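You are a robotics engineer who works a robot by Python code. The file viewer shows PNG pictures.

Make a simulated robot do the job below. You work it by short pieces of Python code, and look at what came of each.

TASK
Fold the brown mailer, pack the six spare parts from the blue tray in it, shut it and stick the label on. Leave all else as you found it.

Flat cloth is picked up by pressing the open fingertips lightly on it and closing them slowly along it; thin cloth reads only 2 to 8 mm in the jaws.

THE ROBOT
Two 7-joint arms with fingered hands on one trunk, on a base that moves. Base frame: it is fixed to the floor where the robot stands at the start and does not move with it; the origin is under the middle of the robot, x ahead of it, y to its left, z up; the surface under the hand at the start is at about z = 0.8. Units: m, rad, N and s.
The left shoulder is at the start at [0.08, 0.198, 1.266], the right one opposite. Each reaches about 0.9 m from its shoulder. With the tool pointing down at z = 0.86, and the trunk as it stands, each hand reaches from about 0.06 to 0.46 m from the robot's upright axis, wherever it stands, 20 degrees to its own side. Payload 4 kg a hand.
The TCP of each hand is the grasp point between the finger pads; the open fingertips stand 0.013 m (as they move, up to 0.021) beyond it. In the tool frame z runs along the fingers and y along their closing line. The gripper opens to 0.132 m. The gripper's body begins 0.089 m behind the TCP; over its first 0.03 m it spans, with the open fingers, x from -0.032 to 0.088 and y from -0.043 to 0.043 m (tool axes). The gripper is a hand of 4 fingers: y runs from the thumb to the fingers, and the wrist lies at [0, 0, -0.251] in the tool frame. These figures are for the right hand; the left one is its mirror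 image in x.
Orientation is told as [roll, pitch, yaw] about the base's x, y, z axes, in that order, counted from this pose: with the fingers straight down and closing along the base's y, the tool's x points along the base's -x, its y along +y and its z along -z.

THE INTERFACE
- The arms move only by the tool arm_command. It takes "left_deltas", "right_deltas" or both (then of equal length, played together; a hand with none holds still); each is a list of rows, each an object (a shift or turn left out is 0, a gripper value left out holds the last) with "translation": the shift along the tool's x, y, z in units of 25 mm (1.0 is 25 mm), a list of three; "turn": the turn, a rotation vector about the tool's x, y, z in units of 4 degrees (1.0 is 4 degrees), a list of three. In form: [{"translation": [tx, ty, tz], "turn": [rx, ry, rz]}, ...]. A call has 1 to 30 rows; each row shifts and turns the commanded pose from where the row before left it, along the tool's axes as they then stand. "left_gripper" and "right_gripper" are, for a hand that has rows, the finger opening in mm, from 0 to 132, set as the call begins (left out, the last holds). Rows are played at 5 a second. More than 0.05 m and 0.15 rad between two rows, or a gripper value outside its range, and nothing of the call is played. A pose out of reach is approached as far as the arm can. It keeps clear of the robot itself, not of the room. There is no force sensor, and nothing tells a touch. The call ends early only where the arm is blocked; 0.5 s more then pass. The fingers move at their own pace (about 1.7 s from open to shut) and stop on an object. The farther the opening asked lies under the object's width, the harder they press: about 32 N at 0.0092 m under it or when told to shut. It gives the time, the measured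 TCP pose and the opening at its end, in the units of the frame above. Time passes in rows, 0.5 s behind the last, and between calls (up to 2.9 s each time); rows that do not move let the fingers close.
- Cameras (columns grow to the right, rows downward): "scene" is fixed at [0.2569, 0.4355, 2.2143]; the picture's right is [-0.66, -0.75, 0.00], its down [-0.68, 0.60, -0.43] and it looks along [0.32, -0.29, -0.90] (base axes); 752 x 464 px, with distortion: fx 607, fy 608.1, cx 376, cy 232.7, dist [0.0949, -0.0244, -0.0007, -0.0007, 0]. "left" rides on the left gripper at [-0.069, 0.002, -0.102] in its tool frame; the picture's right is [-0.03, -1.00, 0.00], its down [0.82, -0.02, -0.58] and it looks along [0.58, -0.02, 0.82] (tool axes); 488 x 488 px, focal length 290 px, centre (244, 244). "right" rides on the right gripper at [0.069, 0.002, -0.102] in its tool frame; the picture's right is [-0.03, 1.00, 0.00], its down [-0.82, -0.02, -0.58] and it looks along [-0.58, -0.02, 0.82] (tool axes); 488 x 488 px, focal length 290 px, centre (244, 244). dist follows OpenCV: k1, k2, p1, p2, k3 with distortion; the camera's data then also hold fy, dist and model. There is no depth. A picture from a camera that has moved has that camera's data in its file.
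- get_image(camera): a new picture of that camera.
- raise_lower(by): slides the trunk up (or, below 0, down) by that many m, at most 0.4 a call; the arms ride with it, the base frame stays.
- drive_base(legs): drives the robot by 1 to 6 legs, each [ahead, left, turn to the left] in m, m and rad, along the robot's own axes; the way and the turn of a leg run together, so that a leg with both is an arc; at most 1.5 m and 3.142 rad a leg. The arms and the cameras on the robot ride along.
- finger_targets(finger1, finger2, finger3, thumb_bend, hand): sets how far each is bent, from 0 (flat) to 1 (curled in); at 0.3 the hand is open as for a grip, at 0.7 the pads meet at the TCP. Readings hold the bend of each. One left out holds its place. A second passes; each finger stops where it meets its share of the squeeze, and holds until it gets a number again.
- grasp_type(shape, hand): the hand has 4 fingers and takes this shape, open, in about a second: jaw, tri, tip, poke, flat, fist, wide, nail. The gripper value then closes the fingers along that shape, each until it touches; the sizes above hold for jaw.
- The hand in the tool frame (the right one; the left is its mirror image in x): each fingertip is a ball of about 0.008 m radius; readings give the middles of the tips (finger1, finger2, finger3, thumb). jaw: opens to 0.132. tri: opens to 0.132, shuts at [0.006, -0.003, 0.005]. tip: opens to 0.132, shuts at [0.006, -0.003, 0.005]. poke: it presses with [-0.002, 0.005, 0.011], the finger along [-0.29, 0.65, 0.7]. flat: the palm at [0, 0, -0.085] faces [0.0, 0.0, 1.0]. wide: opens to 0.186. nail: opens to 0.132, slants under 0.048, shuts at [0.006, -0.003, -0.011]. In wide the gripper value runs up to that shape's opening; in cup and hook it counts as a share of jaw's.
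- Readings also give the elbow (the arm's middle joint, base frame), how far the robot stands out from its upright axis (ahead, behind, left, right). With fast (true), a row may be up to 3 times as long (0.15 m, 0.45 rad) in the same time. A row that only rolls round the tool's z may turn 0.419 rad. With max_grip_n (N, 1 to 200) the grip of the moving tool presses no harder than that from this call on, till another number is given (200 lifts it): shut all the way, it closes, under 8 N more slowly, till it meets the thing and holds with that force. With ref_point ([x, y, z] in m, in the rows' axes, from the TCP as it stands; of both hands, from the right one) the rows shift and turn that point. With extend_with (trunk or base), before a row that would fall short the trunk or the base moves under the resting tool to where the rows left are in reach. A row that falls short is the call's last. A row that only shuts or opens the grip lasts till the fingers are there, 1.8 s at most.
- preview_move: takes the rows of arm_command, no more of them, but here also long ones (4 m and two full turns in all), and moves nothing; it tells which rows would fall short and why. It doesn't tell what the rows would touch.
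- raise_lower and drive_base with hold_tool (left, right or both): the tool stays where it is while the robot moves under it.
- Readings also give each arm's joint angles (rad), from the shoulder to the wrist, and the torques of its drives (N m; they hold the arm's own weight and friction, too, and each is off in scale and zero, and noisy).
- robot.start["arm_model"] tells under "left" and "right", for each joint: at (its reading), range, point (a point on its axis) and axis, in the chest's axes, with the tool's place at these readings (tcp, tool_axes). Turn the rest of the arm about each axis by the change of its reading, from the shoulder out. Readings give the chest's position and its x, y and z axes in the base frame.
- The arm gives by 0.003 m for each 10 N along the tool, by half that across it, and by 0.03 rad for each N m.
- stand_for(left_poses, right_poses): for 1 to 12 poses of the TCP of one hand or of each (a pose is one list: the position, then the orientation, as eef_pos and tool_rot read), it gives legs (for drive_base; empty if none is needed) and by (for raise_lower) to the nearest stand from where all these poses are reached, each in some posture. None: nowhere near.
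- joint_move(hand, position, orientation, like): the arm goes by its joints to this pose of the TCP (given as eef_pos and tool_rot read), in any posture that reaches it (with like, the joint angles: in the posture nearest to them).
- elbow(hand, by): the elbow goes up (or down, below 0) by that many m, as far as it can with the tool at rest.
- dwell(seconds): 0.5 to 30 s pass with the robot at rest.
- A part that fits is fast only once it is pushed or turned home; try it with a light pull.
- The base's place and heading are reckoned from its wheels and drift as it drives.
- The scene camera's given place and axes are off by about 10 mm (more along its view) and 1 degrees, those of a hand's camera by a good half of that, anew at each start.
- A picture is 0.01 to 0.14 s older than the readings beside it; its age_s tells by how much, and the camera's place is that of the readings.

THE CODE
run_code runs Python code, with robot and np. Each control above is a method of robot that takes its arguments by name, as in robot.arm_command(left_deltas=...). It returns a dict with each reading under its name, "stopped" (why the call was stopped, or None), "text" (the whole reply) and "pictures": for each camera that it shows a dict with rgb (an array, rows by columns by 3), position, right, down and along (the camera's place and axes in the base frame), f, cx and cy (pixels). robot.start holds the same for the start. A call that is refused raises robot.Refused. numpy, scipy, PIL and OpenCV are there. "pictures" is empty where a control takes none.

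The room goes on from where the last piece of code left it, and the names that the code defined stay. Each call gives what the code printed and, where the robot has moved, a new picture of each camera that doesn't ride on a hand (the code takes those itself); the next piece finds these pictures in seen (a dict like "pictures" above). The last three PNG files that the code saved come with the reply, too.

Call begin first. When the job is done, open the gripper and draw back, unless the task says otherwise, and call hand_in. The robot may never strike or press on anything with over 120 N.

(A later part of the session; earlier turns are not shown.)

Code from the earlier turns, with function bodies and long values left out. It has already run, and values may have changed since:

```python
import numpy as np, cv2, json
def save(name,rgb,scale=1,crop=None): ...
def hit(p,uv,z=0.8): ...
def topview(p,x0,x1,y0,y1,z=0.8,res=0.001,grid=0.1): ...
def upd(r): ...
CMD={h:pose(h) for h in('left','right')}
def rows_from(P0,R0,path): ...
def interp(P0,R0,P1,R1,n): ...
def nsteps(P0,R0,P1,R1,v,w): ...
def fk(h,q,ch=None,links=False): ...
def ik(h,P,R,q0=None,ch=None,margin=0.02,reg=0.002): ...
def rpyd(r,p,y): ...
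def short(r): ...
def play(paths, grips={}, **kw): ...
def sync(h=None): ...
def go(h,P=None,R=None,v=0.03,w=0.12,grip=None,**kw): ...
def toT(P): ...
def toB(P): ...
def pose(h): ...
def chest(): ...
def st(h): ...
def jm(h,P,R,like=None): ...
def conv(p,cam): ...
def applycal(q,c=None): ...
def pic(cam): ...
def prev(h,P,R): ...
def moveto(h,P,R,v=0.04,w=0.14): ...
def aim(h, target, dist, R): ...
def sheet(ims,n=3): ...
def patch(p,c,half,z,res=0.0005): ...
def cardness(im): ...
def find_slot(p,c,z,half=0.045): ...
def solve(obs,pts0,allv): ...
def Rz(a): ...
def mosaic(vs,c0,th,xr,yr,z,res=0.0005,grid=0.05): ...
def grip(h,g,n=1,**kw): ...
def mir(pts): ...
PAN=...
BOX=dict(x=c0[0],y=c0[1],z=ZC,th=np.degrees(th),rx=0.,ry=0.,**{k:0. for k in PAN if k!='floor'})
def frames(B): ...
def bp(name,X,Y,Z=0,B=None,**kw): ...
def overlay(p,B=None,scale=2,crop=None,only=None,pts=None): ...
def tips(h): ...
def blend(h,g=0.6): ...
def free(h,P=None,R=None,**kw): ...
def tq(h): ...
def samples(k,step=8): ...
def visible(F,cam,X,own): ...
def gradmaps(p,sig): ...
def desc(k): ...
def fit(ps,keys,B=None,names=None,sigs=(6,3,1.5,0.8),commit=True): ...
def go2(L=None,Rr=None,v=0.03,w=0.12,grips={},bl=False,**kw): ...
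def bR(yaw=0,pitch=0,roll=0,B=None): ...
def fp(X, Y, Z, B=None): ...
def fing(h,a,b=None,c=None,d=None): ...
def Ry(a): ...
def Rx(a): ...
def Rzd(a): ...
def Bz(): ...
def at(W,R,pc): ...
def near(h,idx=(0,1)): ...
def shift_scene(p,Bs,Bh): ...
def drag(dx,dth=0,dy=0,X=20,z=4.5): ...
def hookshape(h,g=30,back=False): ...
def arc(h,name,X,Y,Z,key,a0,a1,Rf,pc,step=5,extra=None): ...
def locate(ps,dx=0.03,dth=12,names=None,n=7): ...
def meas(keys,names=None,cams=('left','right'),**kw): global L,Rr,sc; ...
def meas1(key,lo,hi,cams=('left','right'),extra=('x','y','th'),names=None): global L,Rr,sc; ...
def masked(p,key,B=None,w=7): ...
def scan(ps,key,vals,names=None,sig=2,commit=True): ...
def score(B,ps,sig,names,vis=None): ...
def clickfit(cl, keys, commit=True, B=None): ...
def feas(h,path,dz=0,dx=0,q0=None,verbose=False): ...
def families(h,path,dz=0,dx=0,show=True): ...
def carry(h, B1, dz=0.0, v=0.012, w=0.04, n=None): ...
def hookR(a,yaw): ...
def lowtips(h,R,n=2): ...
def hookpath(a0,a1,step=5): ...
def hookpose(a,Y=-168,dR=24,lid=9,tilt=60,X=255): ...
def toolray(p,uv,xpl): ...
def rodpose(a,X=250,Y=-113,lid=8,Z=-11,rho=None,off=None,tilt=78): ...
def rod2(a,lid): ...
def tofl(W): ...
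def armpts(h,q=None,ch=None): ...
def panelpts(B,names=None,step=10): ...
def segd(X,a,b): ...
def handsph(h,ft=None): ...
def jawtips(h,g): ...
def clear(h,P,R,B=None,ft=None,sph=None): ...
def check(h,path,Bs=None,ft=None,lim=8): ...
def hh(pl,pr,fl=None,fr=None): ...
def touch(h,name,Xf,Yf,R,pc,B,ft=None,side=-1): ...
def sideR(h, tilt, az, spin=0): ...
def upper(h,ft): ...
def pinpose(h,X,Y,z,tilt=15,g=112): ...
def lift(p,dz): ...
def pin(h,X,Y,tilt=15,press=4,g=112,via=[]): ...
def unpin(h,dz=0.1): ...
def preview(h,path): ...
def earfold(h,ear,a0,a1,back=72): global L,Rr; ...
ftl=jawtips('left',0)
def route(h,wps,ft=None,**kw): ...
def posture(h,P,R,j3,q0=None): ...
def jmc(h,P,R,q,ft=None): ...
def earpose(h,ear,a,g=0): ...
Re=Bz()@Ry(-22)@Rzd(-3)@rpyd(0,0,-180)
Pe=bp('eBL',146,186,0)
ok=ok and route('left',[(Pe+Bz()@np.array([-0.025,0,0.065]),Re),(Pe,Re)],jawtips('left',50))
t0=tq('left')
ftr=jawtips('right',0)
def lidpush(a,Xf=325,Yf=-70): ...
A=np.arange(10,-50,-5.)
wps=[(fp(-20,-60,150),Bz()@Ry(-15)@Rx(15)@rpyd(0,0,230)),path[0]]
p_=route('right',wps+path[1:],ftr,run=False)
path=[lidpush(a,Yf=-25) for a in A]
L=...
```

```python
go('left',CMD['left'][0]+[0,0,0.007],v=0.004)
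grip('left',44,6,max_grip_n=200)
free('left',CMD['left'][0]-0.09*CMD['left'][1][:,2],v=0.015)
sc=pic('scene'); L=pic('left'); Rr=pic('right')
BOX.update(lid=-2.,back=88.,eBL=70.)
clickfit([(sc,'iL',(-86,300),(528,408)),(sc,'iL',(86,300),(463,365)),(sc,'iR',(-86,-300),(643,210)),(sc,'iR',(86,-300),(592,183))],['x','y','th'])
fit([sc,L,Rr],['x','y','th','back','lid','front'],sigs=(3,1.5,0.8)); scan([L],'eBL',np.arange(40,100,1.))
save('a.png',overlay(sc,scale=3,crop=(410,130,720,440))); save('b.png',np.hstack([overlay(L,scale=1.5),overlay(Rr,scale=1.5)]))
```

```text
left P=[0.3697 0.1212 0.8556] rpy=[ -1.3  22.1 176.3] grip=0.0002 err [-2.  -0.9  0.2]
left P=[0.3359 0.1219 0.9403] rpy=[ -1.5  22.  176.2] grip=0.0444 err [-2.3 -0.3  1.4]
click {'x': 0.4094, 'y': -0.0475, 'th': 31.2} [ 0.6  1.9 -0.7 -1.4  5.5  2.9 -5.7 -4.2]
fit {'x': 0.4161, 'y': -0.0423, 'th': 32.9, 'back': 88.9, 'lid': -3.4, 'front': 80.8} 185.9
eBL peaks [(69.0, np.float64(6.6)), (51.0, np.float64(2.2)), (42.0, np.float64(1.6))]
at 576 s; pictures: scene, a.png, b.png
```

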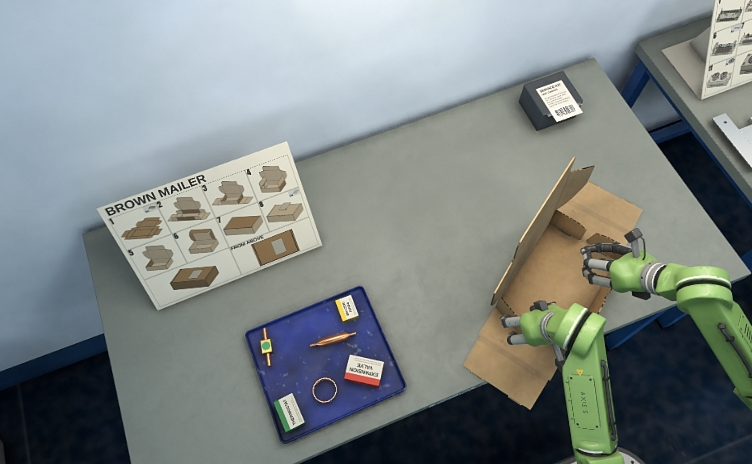

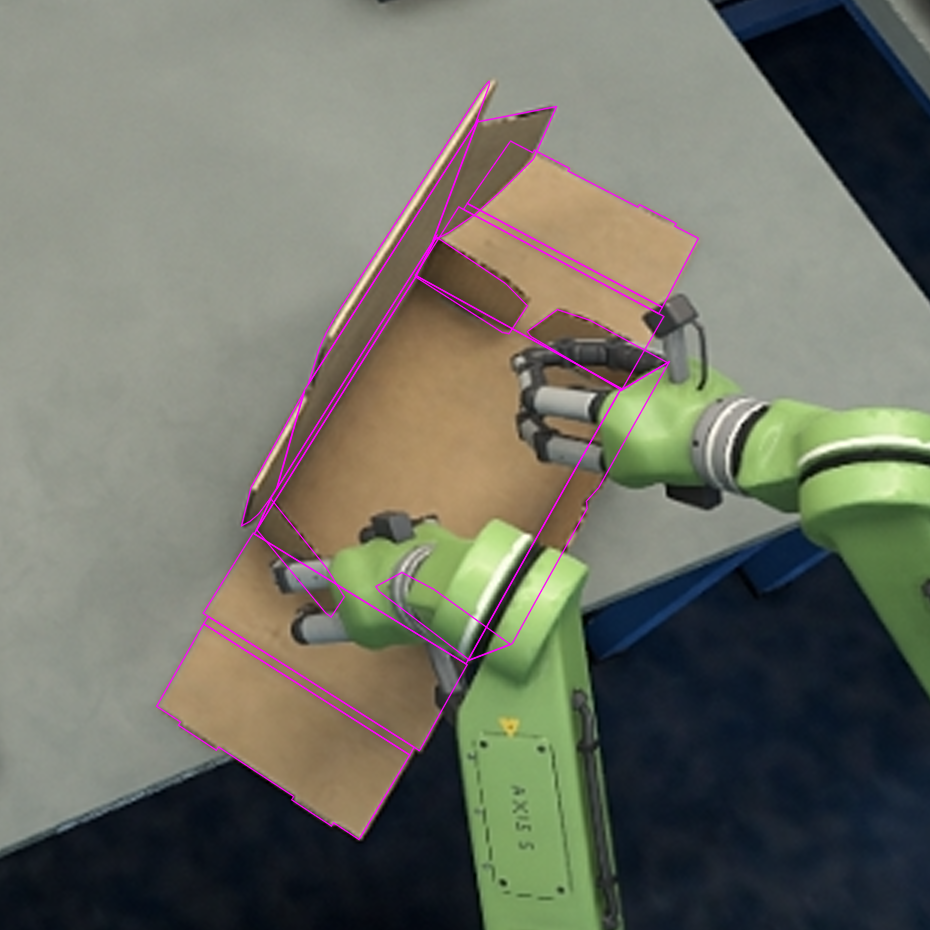

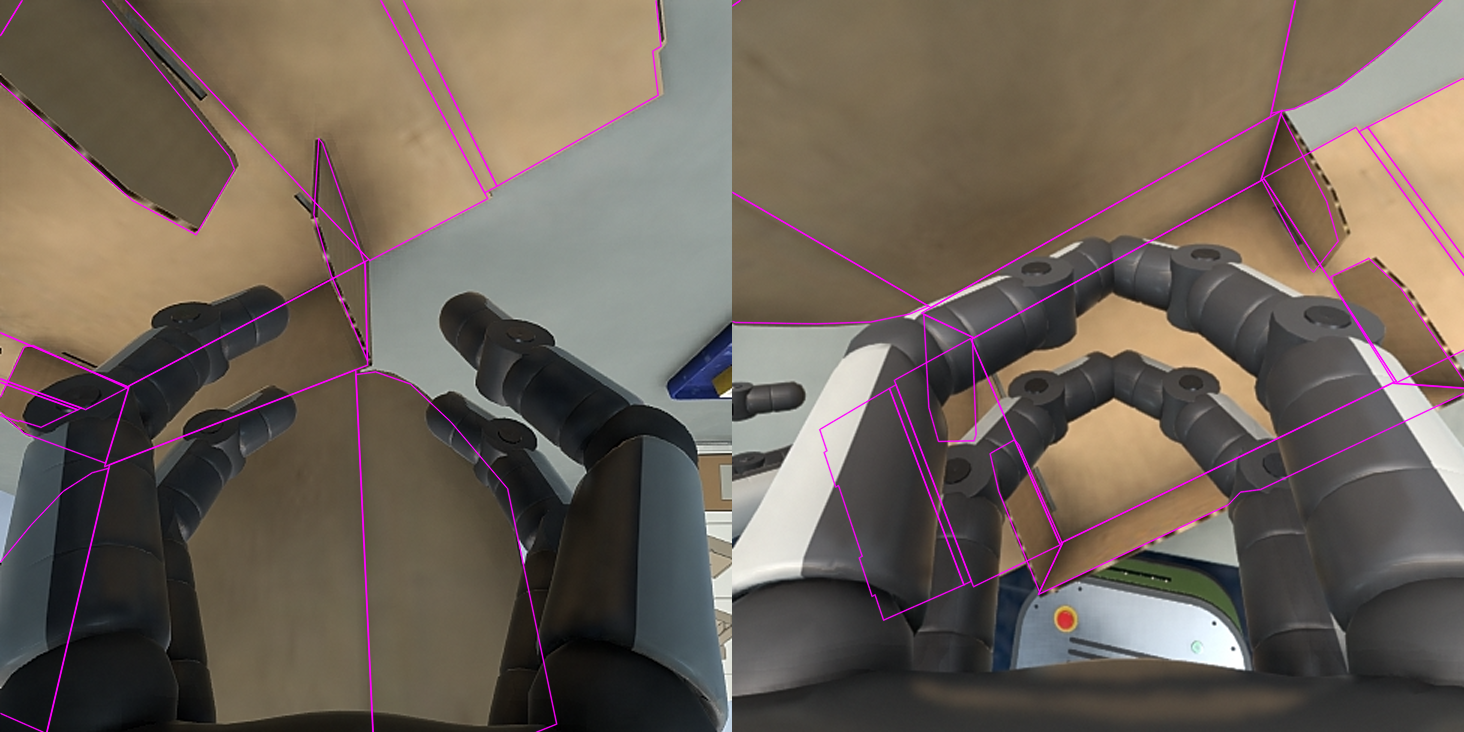

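```python
grip('right',124,6)
ftp=jawtips('right',124)
ok=route('right',[(fp(-30,-70,190),Bz()@Ry(-10)@Rx(15)@rpyd(0,0,215)),pinpose('right',-8,-60,110,g=124),pinpose('right',-3,-60,22,g=124)],ftp)
t0r=tq('right')
if ok: go('right',*pinpose('right',-3,-60,0,g=124),v=0.006); print(tq('right')-t0r)
grip('left',0,6)
p0=earpose('left','eBL',52)
ok=route('left',[(fp(-10,230,130),sideR('left',25,-25)),p0],ftl)
L=pic('left'); fit([L],['x','y','th','eBL'],sigs=(2,1)); save('b.png',overlay(L,scale=1.5))
```

```text
clearance right 22 {}
right P=[ 0.4389 -0.0813  0.8342] rpy=[  0.   15.1 -56.8] grip=0.1233 err [ 1.5 -0.4  0.7] [-0.12  0.72  0.28  0.55  0.92 -2.04  0.22]
right P=[ 0.4412 -0.0795  0.8191] rpy=[  0.4  14.4 -57.3] grip=0.1227 err [3.9 1.4 7.6]
[ 0.76 -6.94 -7.71 -4.74 -1.36 -0.02 -0.01]
  clearance left 27 {}
left P=[0.3381 0.1626 0.8476] rpy=[ -0.1 -37.9 -35.9] grip=0.0000 err [-0.4 -0.  -0. ] [ 0.18 -0.62  1.08  1.24  0.92 -1.48  1.14]
fit {'x': 0.4164, 'y': -0.0421, 'th': 33.0, 'eBL': 69.6} 42.8
at 595 s; pictures: scene, b.png
```

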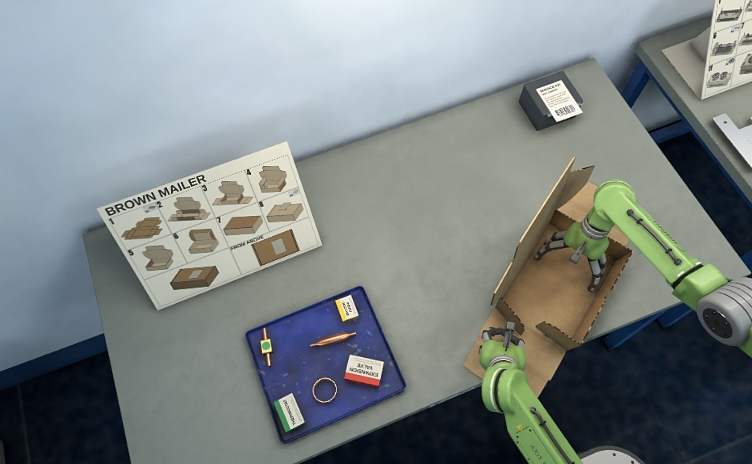

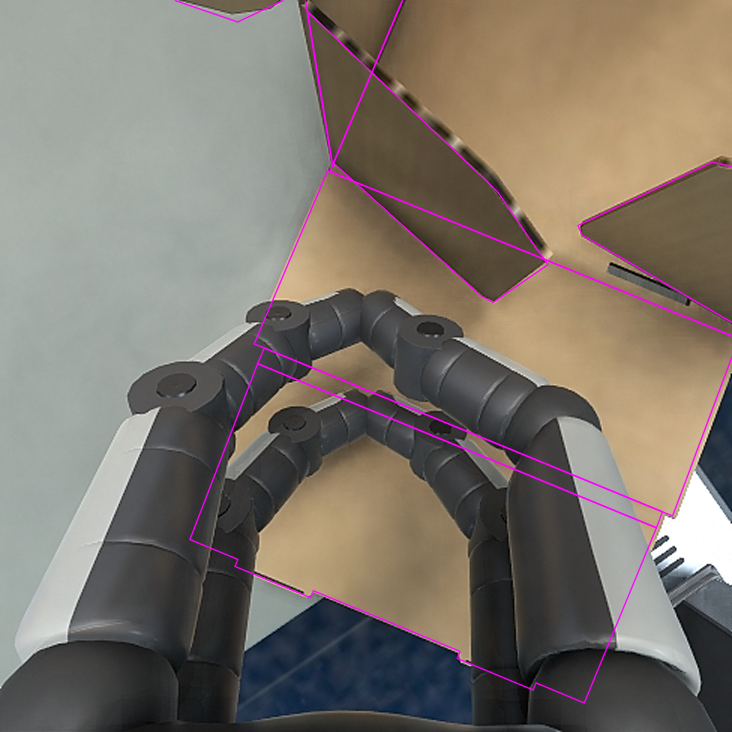

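```python
A1=122
for it in range(3):
    L=earfold('left','eBL',60 if it==0 else 80,A1,back=72)
    if BOX['eBL']>90.5: break
    A1+=min(8,93-BOX['eBL'])
scan([L],'eFL',np.arange(80,110,1.))
```

```text
eBL peaks [(87.0, np.float64(6.5)), (72.0, np.float64(2.4)), (76.0, np.float64(2.0))]
fit {'x': 0.4152, 'y': -0.0444, 'th': 32.3, 'back': 89.0, 'eBL': 85.3} 47.0
eBL peaks [(89.0, np.float64(6.1)), (76.0, np.float64(2.7)), (72.0, np.float64(2.3))]
fit {'x': 0.4148, 'y': -0.0433, 'th': 32.3, 'back': 88.4, 'eBL': 90.1} 46.4
eBL peaks [(96.0, np.float64(5.5)), (73.0, np.float64(1.8)), (78.0, np.float64(1.6))]
fit {'x': 0.4174, 'y': -0.0431, 'th': 33.4, 'back': 85.8, 'eBL': 94.2} 41.5
eFL peaks [(93.0, np.float64(5.3)), (87.0, np.float64(1.4)), (80.0, np.float64(0.3))]
at 609 s; pictures: scene, b.png
```

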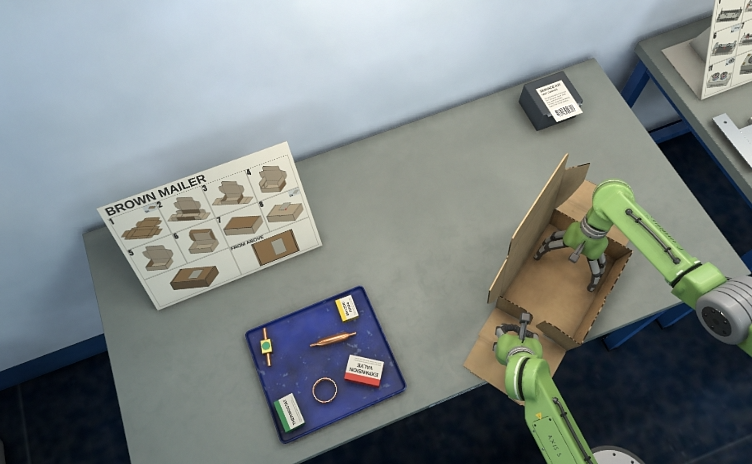

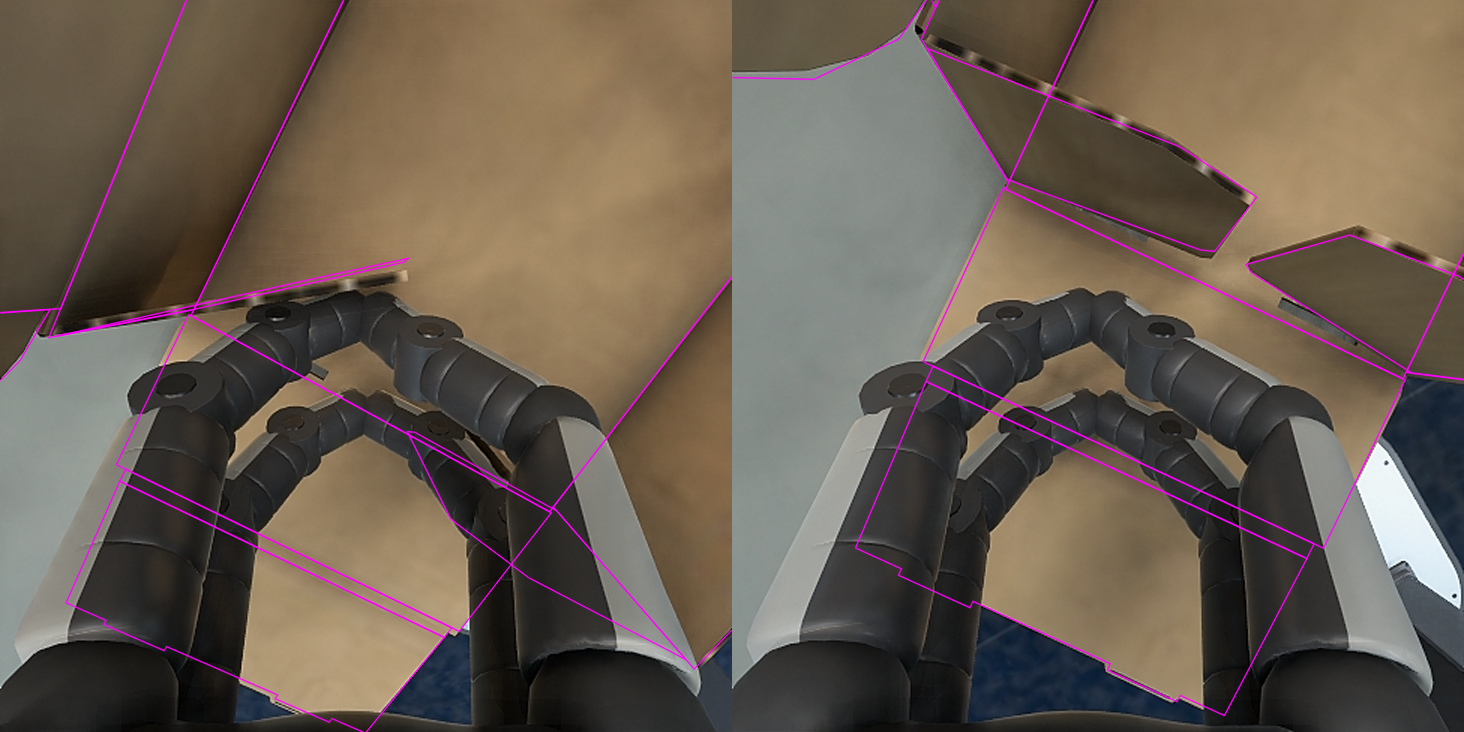

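```python
BOX.update(x=0.4162,y=-0.043,th=32.9,back=86.5,lid=-3.)
def rollR(h,tilt,az=0):
    # closing line across the side wall, camera toward the robot
    s_=1 if h=='right' else -1
    return Bz()@Rzd(s_*az)@Rx(s_*tilt)@rpyd(0,0,0 if h=='right' else -180)
def pairs(ft): return ft[:2].mean(0),ft[2:].mean(0)   # inner (fingers 1,2), outer
def sideB(h,s,rho=0,rr=0.5):
    k='L' if h=='left' else 'R'; return {**BOX,'s'+k:s,'r'+k:rho*rr,'i'+k:rho*(1-rr)}
def hookside(h,s,rho,X=-35,tilt=46,az=12,g=76,Yf=286):
    k='L' if h=='left' else 'R'; sg=1 if h=='left' else -1; R=rollR(h,tilt,az); ft=jawtips(h,g)
    return at(bp('i'+k,X,sg*Yf,-12,B=sideB(h,s,rho)),R,pairs(ft)[1]),R
ft76=jawtips('left',76)
SS=np.arange(0,91,6); path=[hookside('left',s,min(14,s*0.4),X=-35+s*0.25,az=12-s*0.13) for s in SS]
check('left',path,[sideB('left',s,min(14,s*0.4)) for s in SS],ft76); print(min(hh(p,CMD['right'],ft76) for p in path))
pre=(path[0][0]+Bz()@[0,0.032,-0.003],path[0][1])
p_=route('left',[lift(pre,0.06),pre]+path,ft76,run=False); print(feas('left',p_)[1][::3].round(2))
```

```text
clearance left 16 {'iL': (-10, 'dist2', 0)}
(81, 'tip1', 'cam')
  clearance left 37 {'iL': (-10, 'dist2', 21)}
[[ 0.06 -0.7   1.16  1.24  0.8  -1.44  1.19]
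 [ 0.16 -0.74  1.1   1.34  0.94 -1.46  0.74]
 [ 0.27 -0.75  1.05  1.4   1.12 -1.57  0.32]
 [ 0.37 -0.74  1.02  1.42  1.28 -1.73 -0.04]
 [ 0.45 -0.7   1.01  1.41  1.44 -1.93 -0.33]
 [ 0.51 -0.67  1.01  1.39  1.57 -2.14 -0.57]
 [ 0.53 -0.6   0.93  1.36  1.59 -2.21 -0.81]
 [ 0.42 -0.54  0.83  1.34  1.48 -2.03 -0.89]
 [ 0.41 -0.61  0.96  1.42  1.54 -2.11 -0.7 ]
 [ 0.33 -0.63  1.06  1.46  1.53 -2.12 -0.52]
 [ 0.23 -0.59  1.11  1.47  1.47 -2.07 -0.4 ]
 [ 0.11 -0.52  1.12  1.44  1.37 -1.98 -0.3 ]
 [-0.01 -0.42  1.09  1.38  1.24 -1.87 -0.23]]
at 609 s; pictures: scene
```

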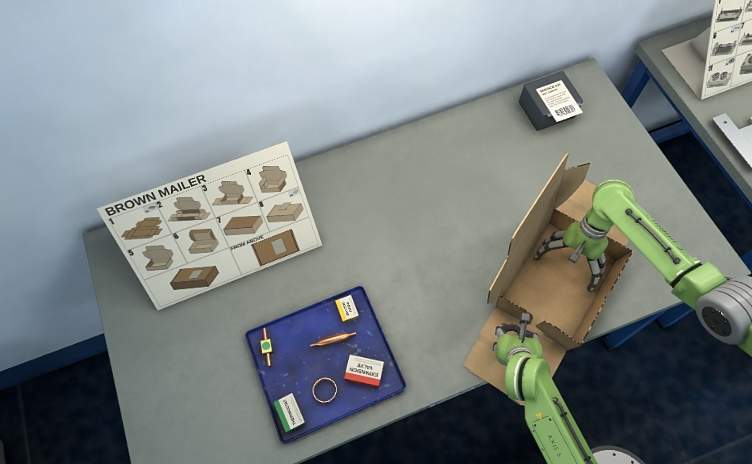

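```python
def hs(s): return hookside('left',s,min(14,s*0.4),X=-45+s*0.35,az=26-s*0.25,tilt=48,Yf=291-min(s,40)*0.15)
path=[hs(s) for s in SS]
check('left',path,[sideB('left',s,min(14,s*0.4)) for s in SS],ft76)
pre=(path[0][0]+Bz()@[0.0,0.030,-0.008],path[0][1]); ins=(path[0][0]+[0,0,-0.008],path[0][1])
wps=[(fp(60,270,110),sideR('left',35,0)),(fp(20,300,90),rollR('left',40,28)),lift(pre,0.05),pre]
p_=route('left',wps+[ins]+path,ft76,run=False); print(feas('left',p_)[1][::3].round(2)); print(clear('left',*pre,ft=ft76),clear('left',*ins,ft=ft76))
```

```text
clearance left 16 {'iL': (-9, 'dist2', 0)}
  clearance left 43 {'iL': (-9, 'dist2', 27)}
[[ 0.14 -0.66  1.21  1.19  0.9  -1.59  1.21]
 [ 0.39 -0.51  1.32  1.01  1.29 -2.06  0.99]
 [ 0.43 -0.48  1.25  1.04  1.39 -2.12  0.65]
 [ 0.47 -0.44  1.19  1.05  1.49 -2.21  0.33]
 [ 0.49 -0.39  1.13  1.04  1.59 -2.31  0.04]
 [ 0.49 -0.34  1.08  1.04  1.68 -2.43 -0.23]
 [ 0.49 -0.29  1.04  1.04  1.75 -2.55 -0.48]
 [ 0.49 -0.37  1.02  1.11  1.82 -2.61 -0.66]
 [ 0.52 -0.48  0.89  1.24  1.78 -2.48 -0.82]
 [ 0.43 -0.42  0.79  1.25  1.67 -2.32 -0.89]
 [ 0.42 -0.51  0.94  1.33  1.74 -2.37 -0.69]
 [ 0.35 -0.54  1.03  1.4   1.72 -2.31 -0.53]
 [ 0.25 -0.52  1.06  1.44  1.63 -2.2  -0.42]
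 [ 0.14 -0.46  1.05  1.45  1.49 -2.07 -0.33]
 [ 0.02 -0.38  1.02  1.42  1.32 -1.91 -0.27]]
{'floor': (121, 'tip1'), 'front': (122, 'tip1'), 'back': (186, 'tip1'), 'eFL': (114, 'tip1'), 'eFR': (382, 'tip1'), 'eBL': (133, 'tip1'), 'eBR': (382, 'tip1'), 'lid': (195, 'dist1'), 'dL': (172, 'mid1'), 'dR': (407, 'tip1'), 'tuck': (273, 'mid1'), 'sL': (55, 'tip1'), 'rL': (51, 'tip1'), 'iL': (12, 'tip2'), 'sR': (391, 'tip1'), 'rR': (469, 'tip1'), 'iR': (476, 'tip1'), 'table': (1000, 'prox0')} {'floor': (94, 'tip1'), 'front': (95, 'tip1'), 'back': (169, 'tip1'), 'eFL': (84, 'tip1'), 'eFR': (352, 'tip1'), 'eBL': (107, 'tip1'), 'eBR': (353, 'tip1'), 'lid': (175, 'dist1'), 'dL': (154, 'block'), 'dR': (380, 'tip1'), 'tuck': (256, 'body'), 'sL': (42, 'tip1'), 'rL': (41, 'tip1'), 'iL': (-4, 'mid2'), 'sR': (361, 'tip1'), 'rR': (440, 'tip1'), 'iR': (447, 'tip1'), 'table': (80, 'block')}
at 609 s; pictures: scene
```

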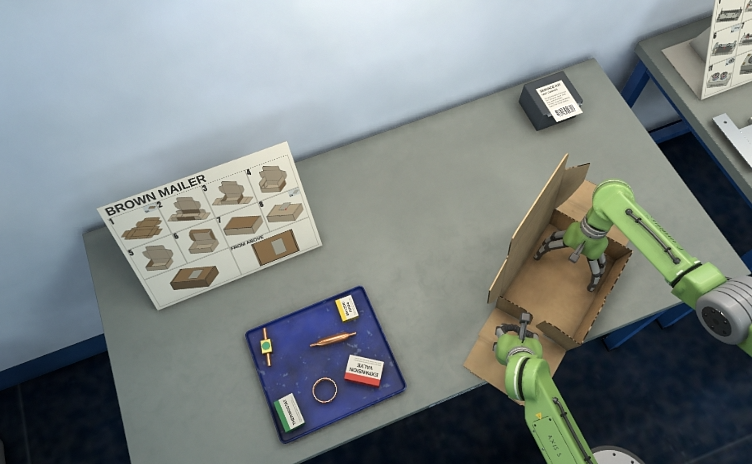

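```python
ok=route('left',wps[:1],ftl)
grip('left',76,6)
ok=ok and route('left',wps[1:],ft76)
if ok:
    L=pic('left'); ims=[overlay(L,scale=1.5)]
    go('left',*ins,v=0.008)
    play({'left':[hs(s) for s in np.arange(0,51,4)]})
    L=pic('left'); sc=pic('scene'); BOX.update(sideB('left',48,14)); fit([L,sc],['x','y','th','sL','rL','iL'],sigs=(4,2,1)); ims.append(overlay(L,scale=1.5)); save('b.png',np.hstack(ims))
```

```text
clearance left 4 {}
left P=[0.3196 0.2171 0.9126] rpy=[  0.1 -35.2 -57.5] grip=0.0000 err [-0.3  0.8  0.6] [ 0.4  -0.51  1.31  1.03  1.31 -2.08  0.99]
  clearance left 22 {'iL': (4, 'tip2', 20)}
left P=[0.2072 0.1758 0.819 ] rpy=[  48.3   -0.1 -173. ] grip=0.0756 err [-0.1  0.6 -0.5] [ 0.53 -0.44  0.82  1.22  1.72 -2.42 -0.91]
left P=[0.2246 0.1498 0.8197] rpy=[  48.    -0.1 -172.9] grip=0.0756 err [ 1.  -0.2  0.2]
fit {'x': 0.4153, 'y': -0.0429, 'th': 33.0, 'sL': 46.9, 'rL': 10.0, 'iL': 8.0} 129.7
at 622 s; pictures: scene, b.png
```

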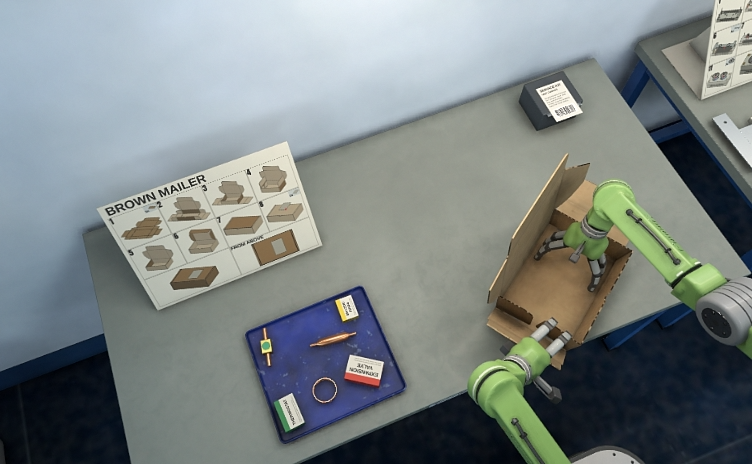

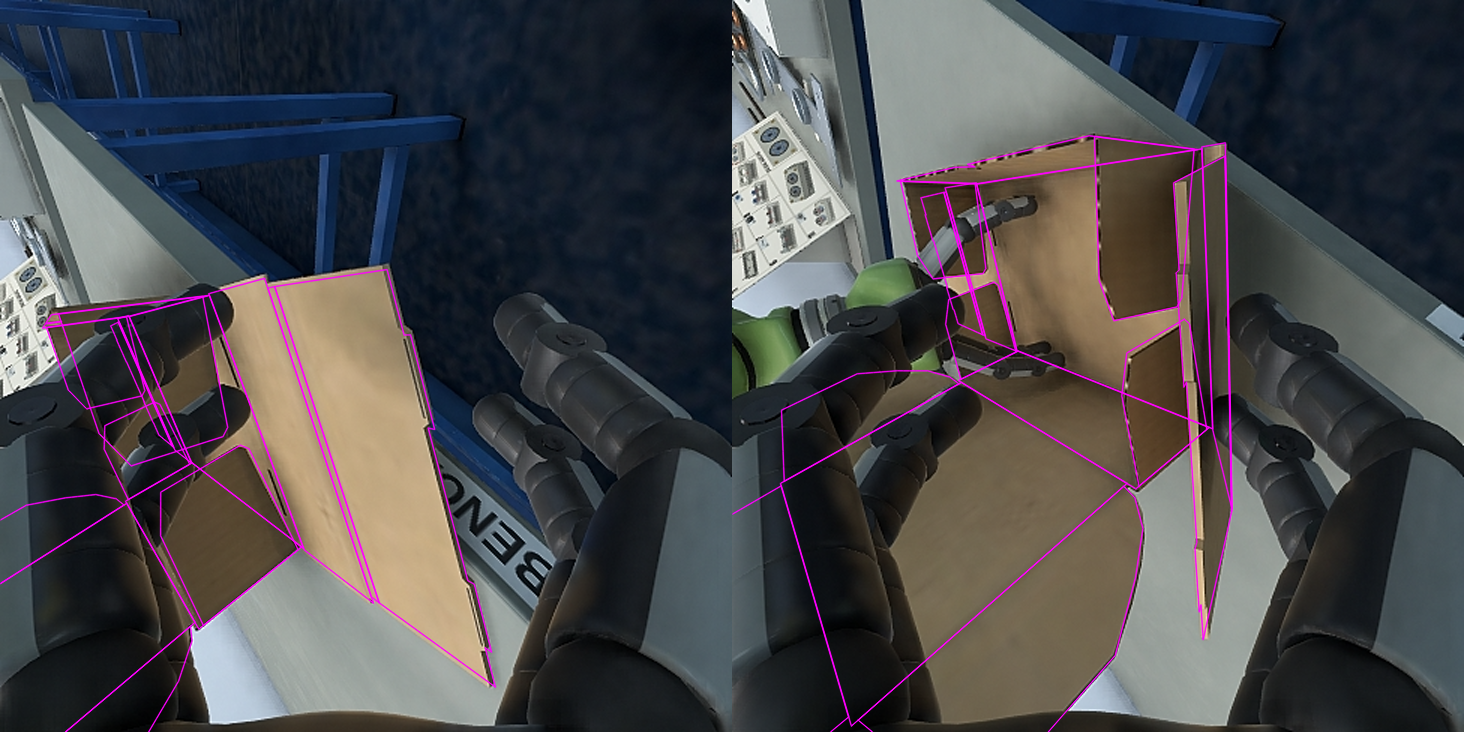

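```python
def hs2(s,rho): return hookside('left',s,rho,X=-45+s*0.4,az=max(0,26-s*0.29),tilt=48,Yf=285)
path=[hs2(s,18) for s in np.arange(52,91,4.75)]+[hs2(90,r_) for r_ in(24,30,36)]
print(min(hh(p,CMD['right']) for p in path)); preview('left',path)
play({'left':path}); print(tq('left'))
L=pic('left'); sc=pic('scene'); BOX.update(sideB('left',89,36)); fit([L,sc],['x','y','th','sL','rL','iL'],sigs=(4,2,1))
save('b.png',overlay(L,scale=2)); save('a.png',overlay(sc,scale=3,crop=(410,130,720,440)))
```

```text
(64, 'tip1', 'cam')
[-0.95 10.23  9.96  5.84  0.82  0.74 -0.01]
fit {'x': 0.4182, 'y': -0.041, 'th': 32.8, 'sL': 90.1, 'rL': 15.2, 'iL': 19.4} 109.6
at 625 s; pictures: scene, b.png, a.png
```

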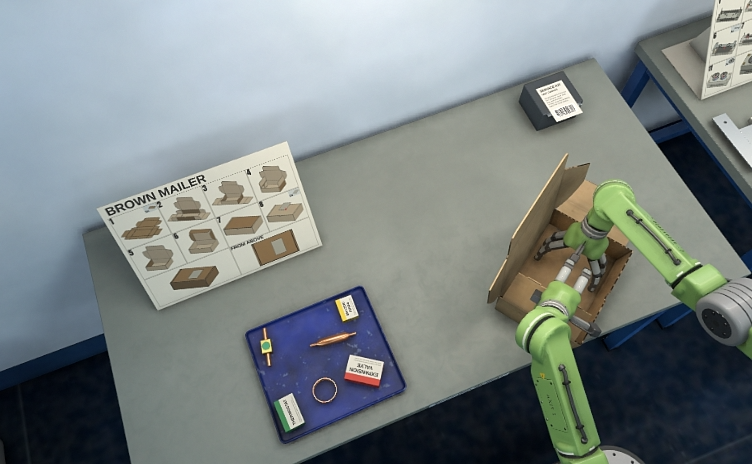

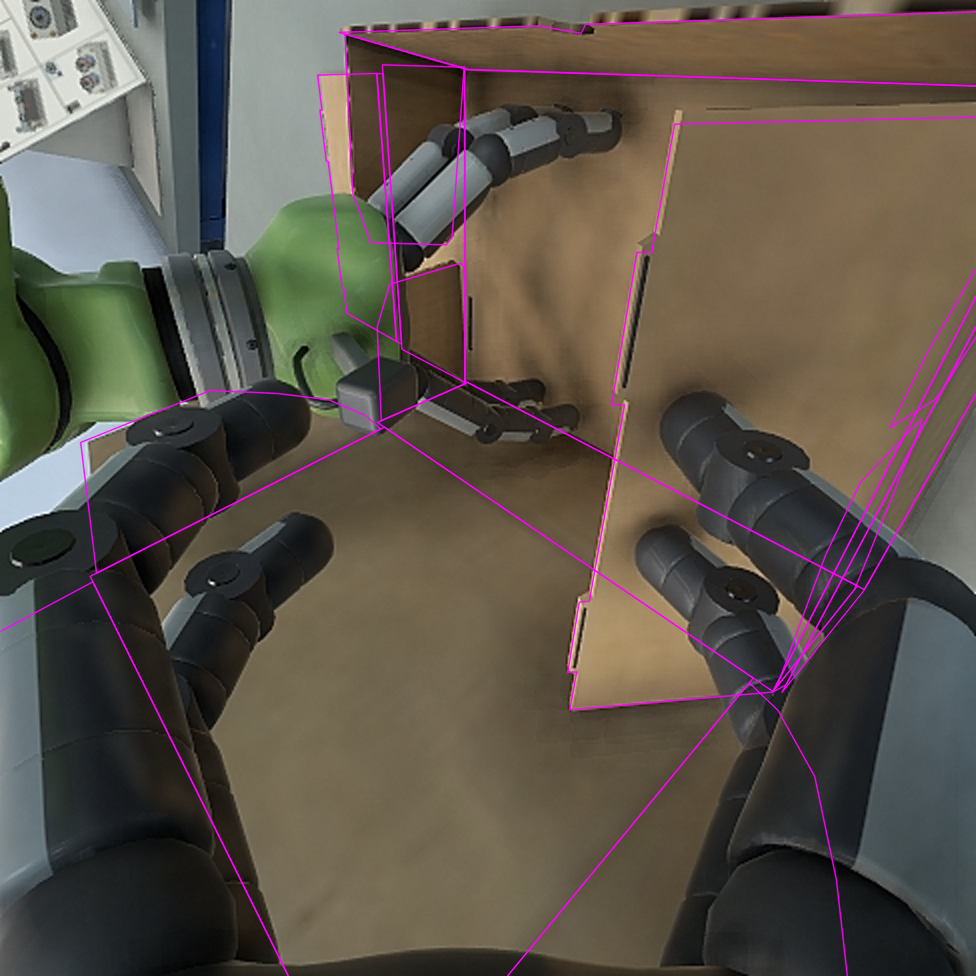

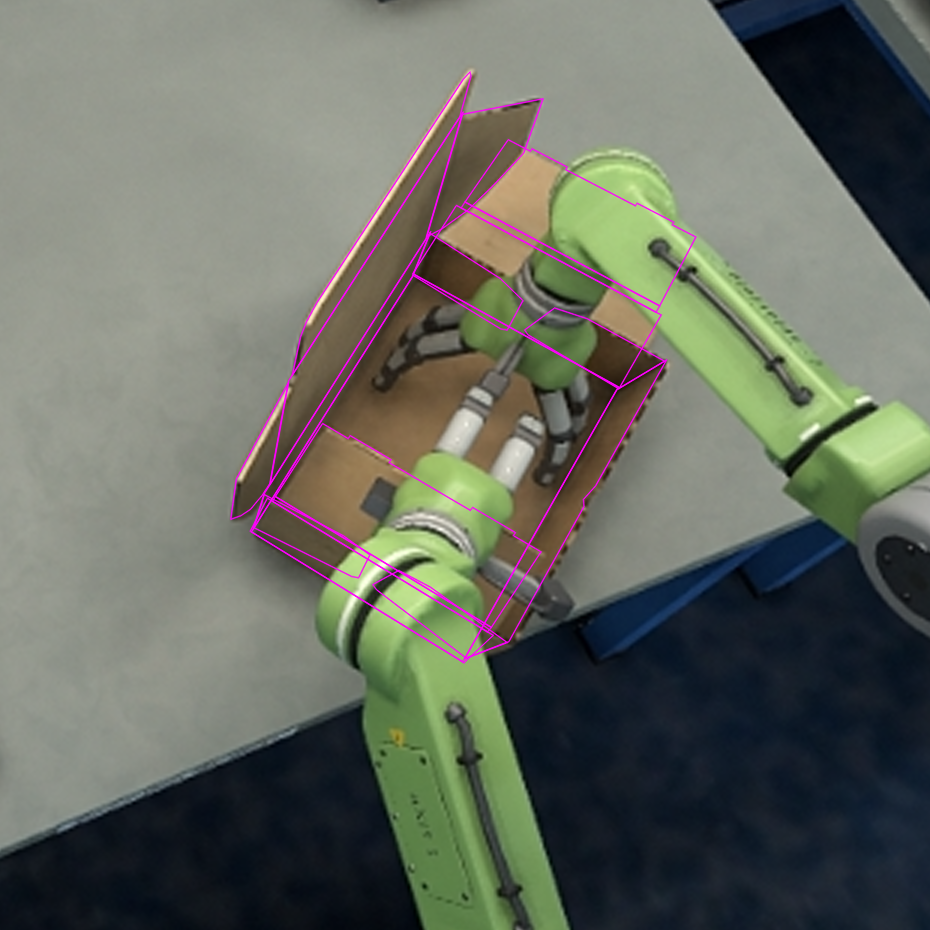

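```python
BOX.update(x=0.417,y=-0.042)
play({'left':[hs2(90,20),hs2(85,12)]+[hs2(s,4) for s in np.arange(78,41,-6)]})
L=pic('left'); sc=pic('scene'); BOX.update(sideB('left',53,5)); scan([L,sc],'sL',np.arange(40,75,1.)); fit([L,sc],['x','y','th','sL','rL','iL'],sigs=(2,1))
save('b.png',overlay(L,scale=2))
def rollpose(h,s,rho,X=-3,Yi=283,ho=None,rr=0.5,squeeze=0):
    k='L' if h=='left' else 'R'; sg=1 if h=='left' else -1; B=sideB(h,s,rho,rr)
    ho=np.interp(rho,[60,120,180],[56,50,36]) if ho is None else ho
    Bi=bp('i'+k,X,sg*Yi,-11.5,B=B); Bo=bp('s'+k,X,sg*(138+ho),-11,B=B)
    d=Bz().T@(Bi-Bo); tilt=np.degrees(np.arctan2(d[2],-sg*d[1])); g=np.linalg.norm(d)*1000-16
    R=rollR(h,tilt); return ((Bi+Bo)/2-R@[0,0,0.005],R),g-squeeze,tilt
for rho in range(60,181,15):
    p,g,t=rollpose('left',90,rho); c=clear('left',*p,B=sideB('left',90,rho),ft=jawtips('left',g)); print(rho,tofl(p[0]).round(),round(g),round(t),{k:v for k,v in c.items() if v[0]<6},hh(p,CMD['right'],jawtips('left',g)))
```

```text
sL peaks [(56.0, np.float64(12.0)), (46.0, np.float64(4.9)), (63.0, np.float64(4.7))]
fit {'x': 0.4152, 'y': -0.043, 'th': 33.0, 'sL': 63.9, 'rL': -14.6, 'iL': 3.8} 112.0
60 [[ -3. 123.  94.]] 75 49 {'sL': (0, 'tip3'), 'iL': (0, 'tip1')} (68, 'tip1', 'cam')
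75 [[ -3. 118.  87.]] 73 39 {'sL': (0, 'tip2'), 'iL': (0, 'tip0')} (62, 'tip1', 'cam')
90 [[ -3. 114.  79.]] 70 30 {'sL': (0, 'tip2'), 'iL': (0, 'tip1')} (57, 'dist1', 'cam')
105 [[ -3. 112.  70.]] 65 20 {'sL': (0, 'tip3'), 'iL': (0, 'tip0')} (54, 'mid1', 'cam')
120 [[ -3. 113.  61.]] 59 10 {'sL': (0, 'tip2'), 'iL': (1, 'tip0')} (49, 'mid1', 'cam')
135 [[ -3. 115.  52.]] 51 1 {'sL': (0, 'tip2'), 'iL': (1, 'tip1')} (53, 'prox1', 'cam')
150 [[ -3. 120.  44.]] 42 -8 {'sL': (0, 'tip2'), 'iL': (1, 'tip0')} (46, 'body', 'cam')
165 [[ -3. 125.  37.]] 30 -17 {'sL': (0, 'tip3'), 'iL': (0, 'tip0')} (30, 'body', 'cam')
180 [[ -3. 132.  32.]] 18 -28 {'eFL': (4, 'tip0'), 'eBL': (2, 'tip1'), 'sL': (-3, 'mid2'), 'rL': (0, 'mid2'), 'iL': (0, 'tip1')} (11, 'wrist', 'wrist')
at 627 s; pictures: scene, b.png
```

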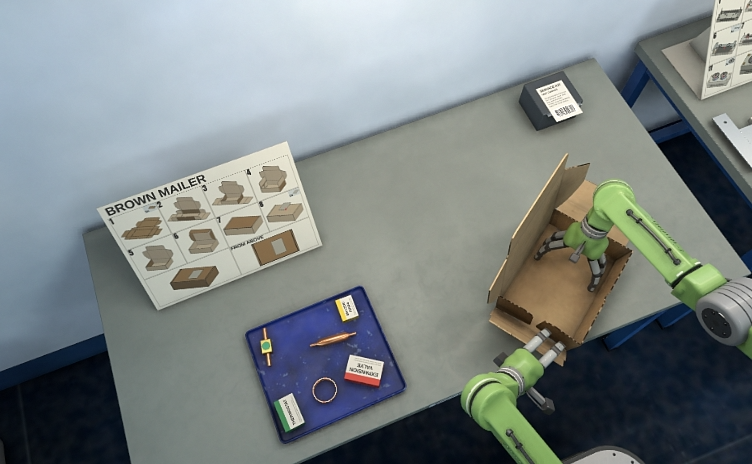

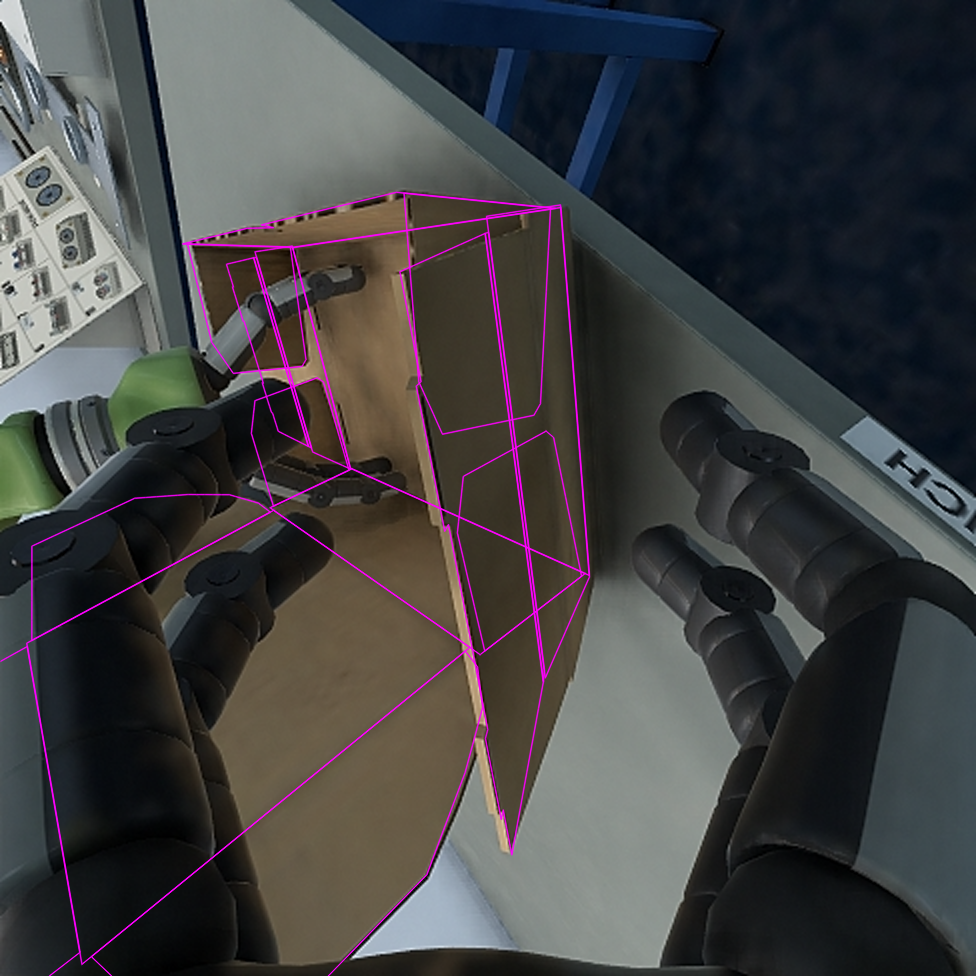

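```python
import inspect
for k,v in PAN.items(): print(k,v)
BOX.update(sideB('left',55,2))
pl=pic('left');pr=pic('right');sc=pic('scene')
save('a.png',np.hstack([overlay(pl),overlay(pr)]))
save('b.png',np.hstack([pl['rgb'],pr['rgb']]),2)
save('c.png',sc['rgb'],2)
```

```text
floor (None, None, None, [(-92, -138), (-92, 138), (92, 138), (92, -138)])
front ('floor', (-92, 0), (0, 1), [(-92, -135), (-170, -135), (-170, -10), (-160, 0), (-170, 10), (-170, 135), (-92, 135)])
back ('floor', (92, 0), (0, -1), [(92, -135), (170, -135), (170, 135), (92, 135)])
eFL ('front', (0, 135), (1, 0), [(-95, 135), (-95, 218), (-99, 223), (-152, 223), (-163, 200), (-167, 135)])
eFR ('front', (0, -135), (-1, 0), [(-95, -135), (-95, -218), (-99, -223), (-152, -223), (-163, -200), (-167, -135)])
eBL ('back', (0, 135), (1, 0), [(95, 135), (95, 218), (99, 223), (152, 223), (163, 200), (167, 135)])
eBR ('back', (0, -135), (-1, 0), [(95, -135), (95, -218), (99, -223), (152, -223), (163, -200), (167, -135)])
lid ('back', (170, 0), (0, -1), [(170, -127), (348, -127), (348, 127), (170, 127)])
dL ('lid', (0, 127), (1, 0), [(173, 127), (176, 140), (190, 160), (215, 178), (248, 197), (320, 197), (345, 127)])
dR ('lid', (0, -127), (-1, 0), [(173, -127), (176, -140), (190, -160), (215, -178), (248, -197), (320, -197), (345, -127)])
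tuck ('lid', (348, 0), (0, -1), [(348, -122), (400, -120), (412, -114), (418, -102), (418, 102), (412, 114), (400, 120), (348, 122)])
sL ('floor', (0, 138), (1, 0), [(-93, 138), (-93, 217), (93, 217), (93, 138)])
rL ('sL', (0, 217), (1, 0), [(-88.5, 217), (-88.5, 224), (88.5, 224), (88.5, 217)])
iL ('rL', (0, 224), (1, 0), [(-88.5, 224), (-86, 300), (-65, 300), (-65, 303), (-32, 303), (-32, 300), (32, 300), (32, 303), (65, 303), (65, 300), (86, 300), (88.5, 224)])
sR ('floor', (0, -138), (-1, 0), [(-93, -138), (-93, -217), (93, -217), (93, -138)])
rR ('sR', (0, -217), (-1, 0), [(-88.5, -217), (-88.5, -224), (88.5, -224), (88.5, -217)])
iR ('rR', (0, -224), (-1, 0), [(-88.5, -224), (-86, -300), (-65, -300), (-65, -303), (-32, -303), (-32, -300), (32, -300), (32, -303), (65, -303), (65, -300), (86, -300), (88.5, -224)])
at 627 s; pictures: a.png, b.png, c.png
```

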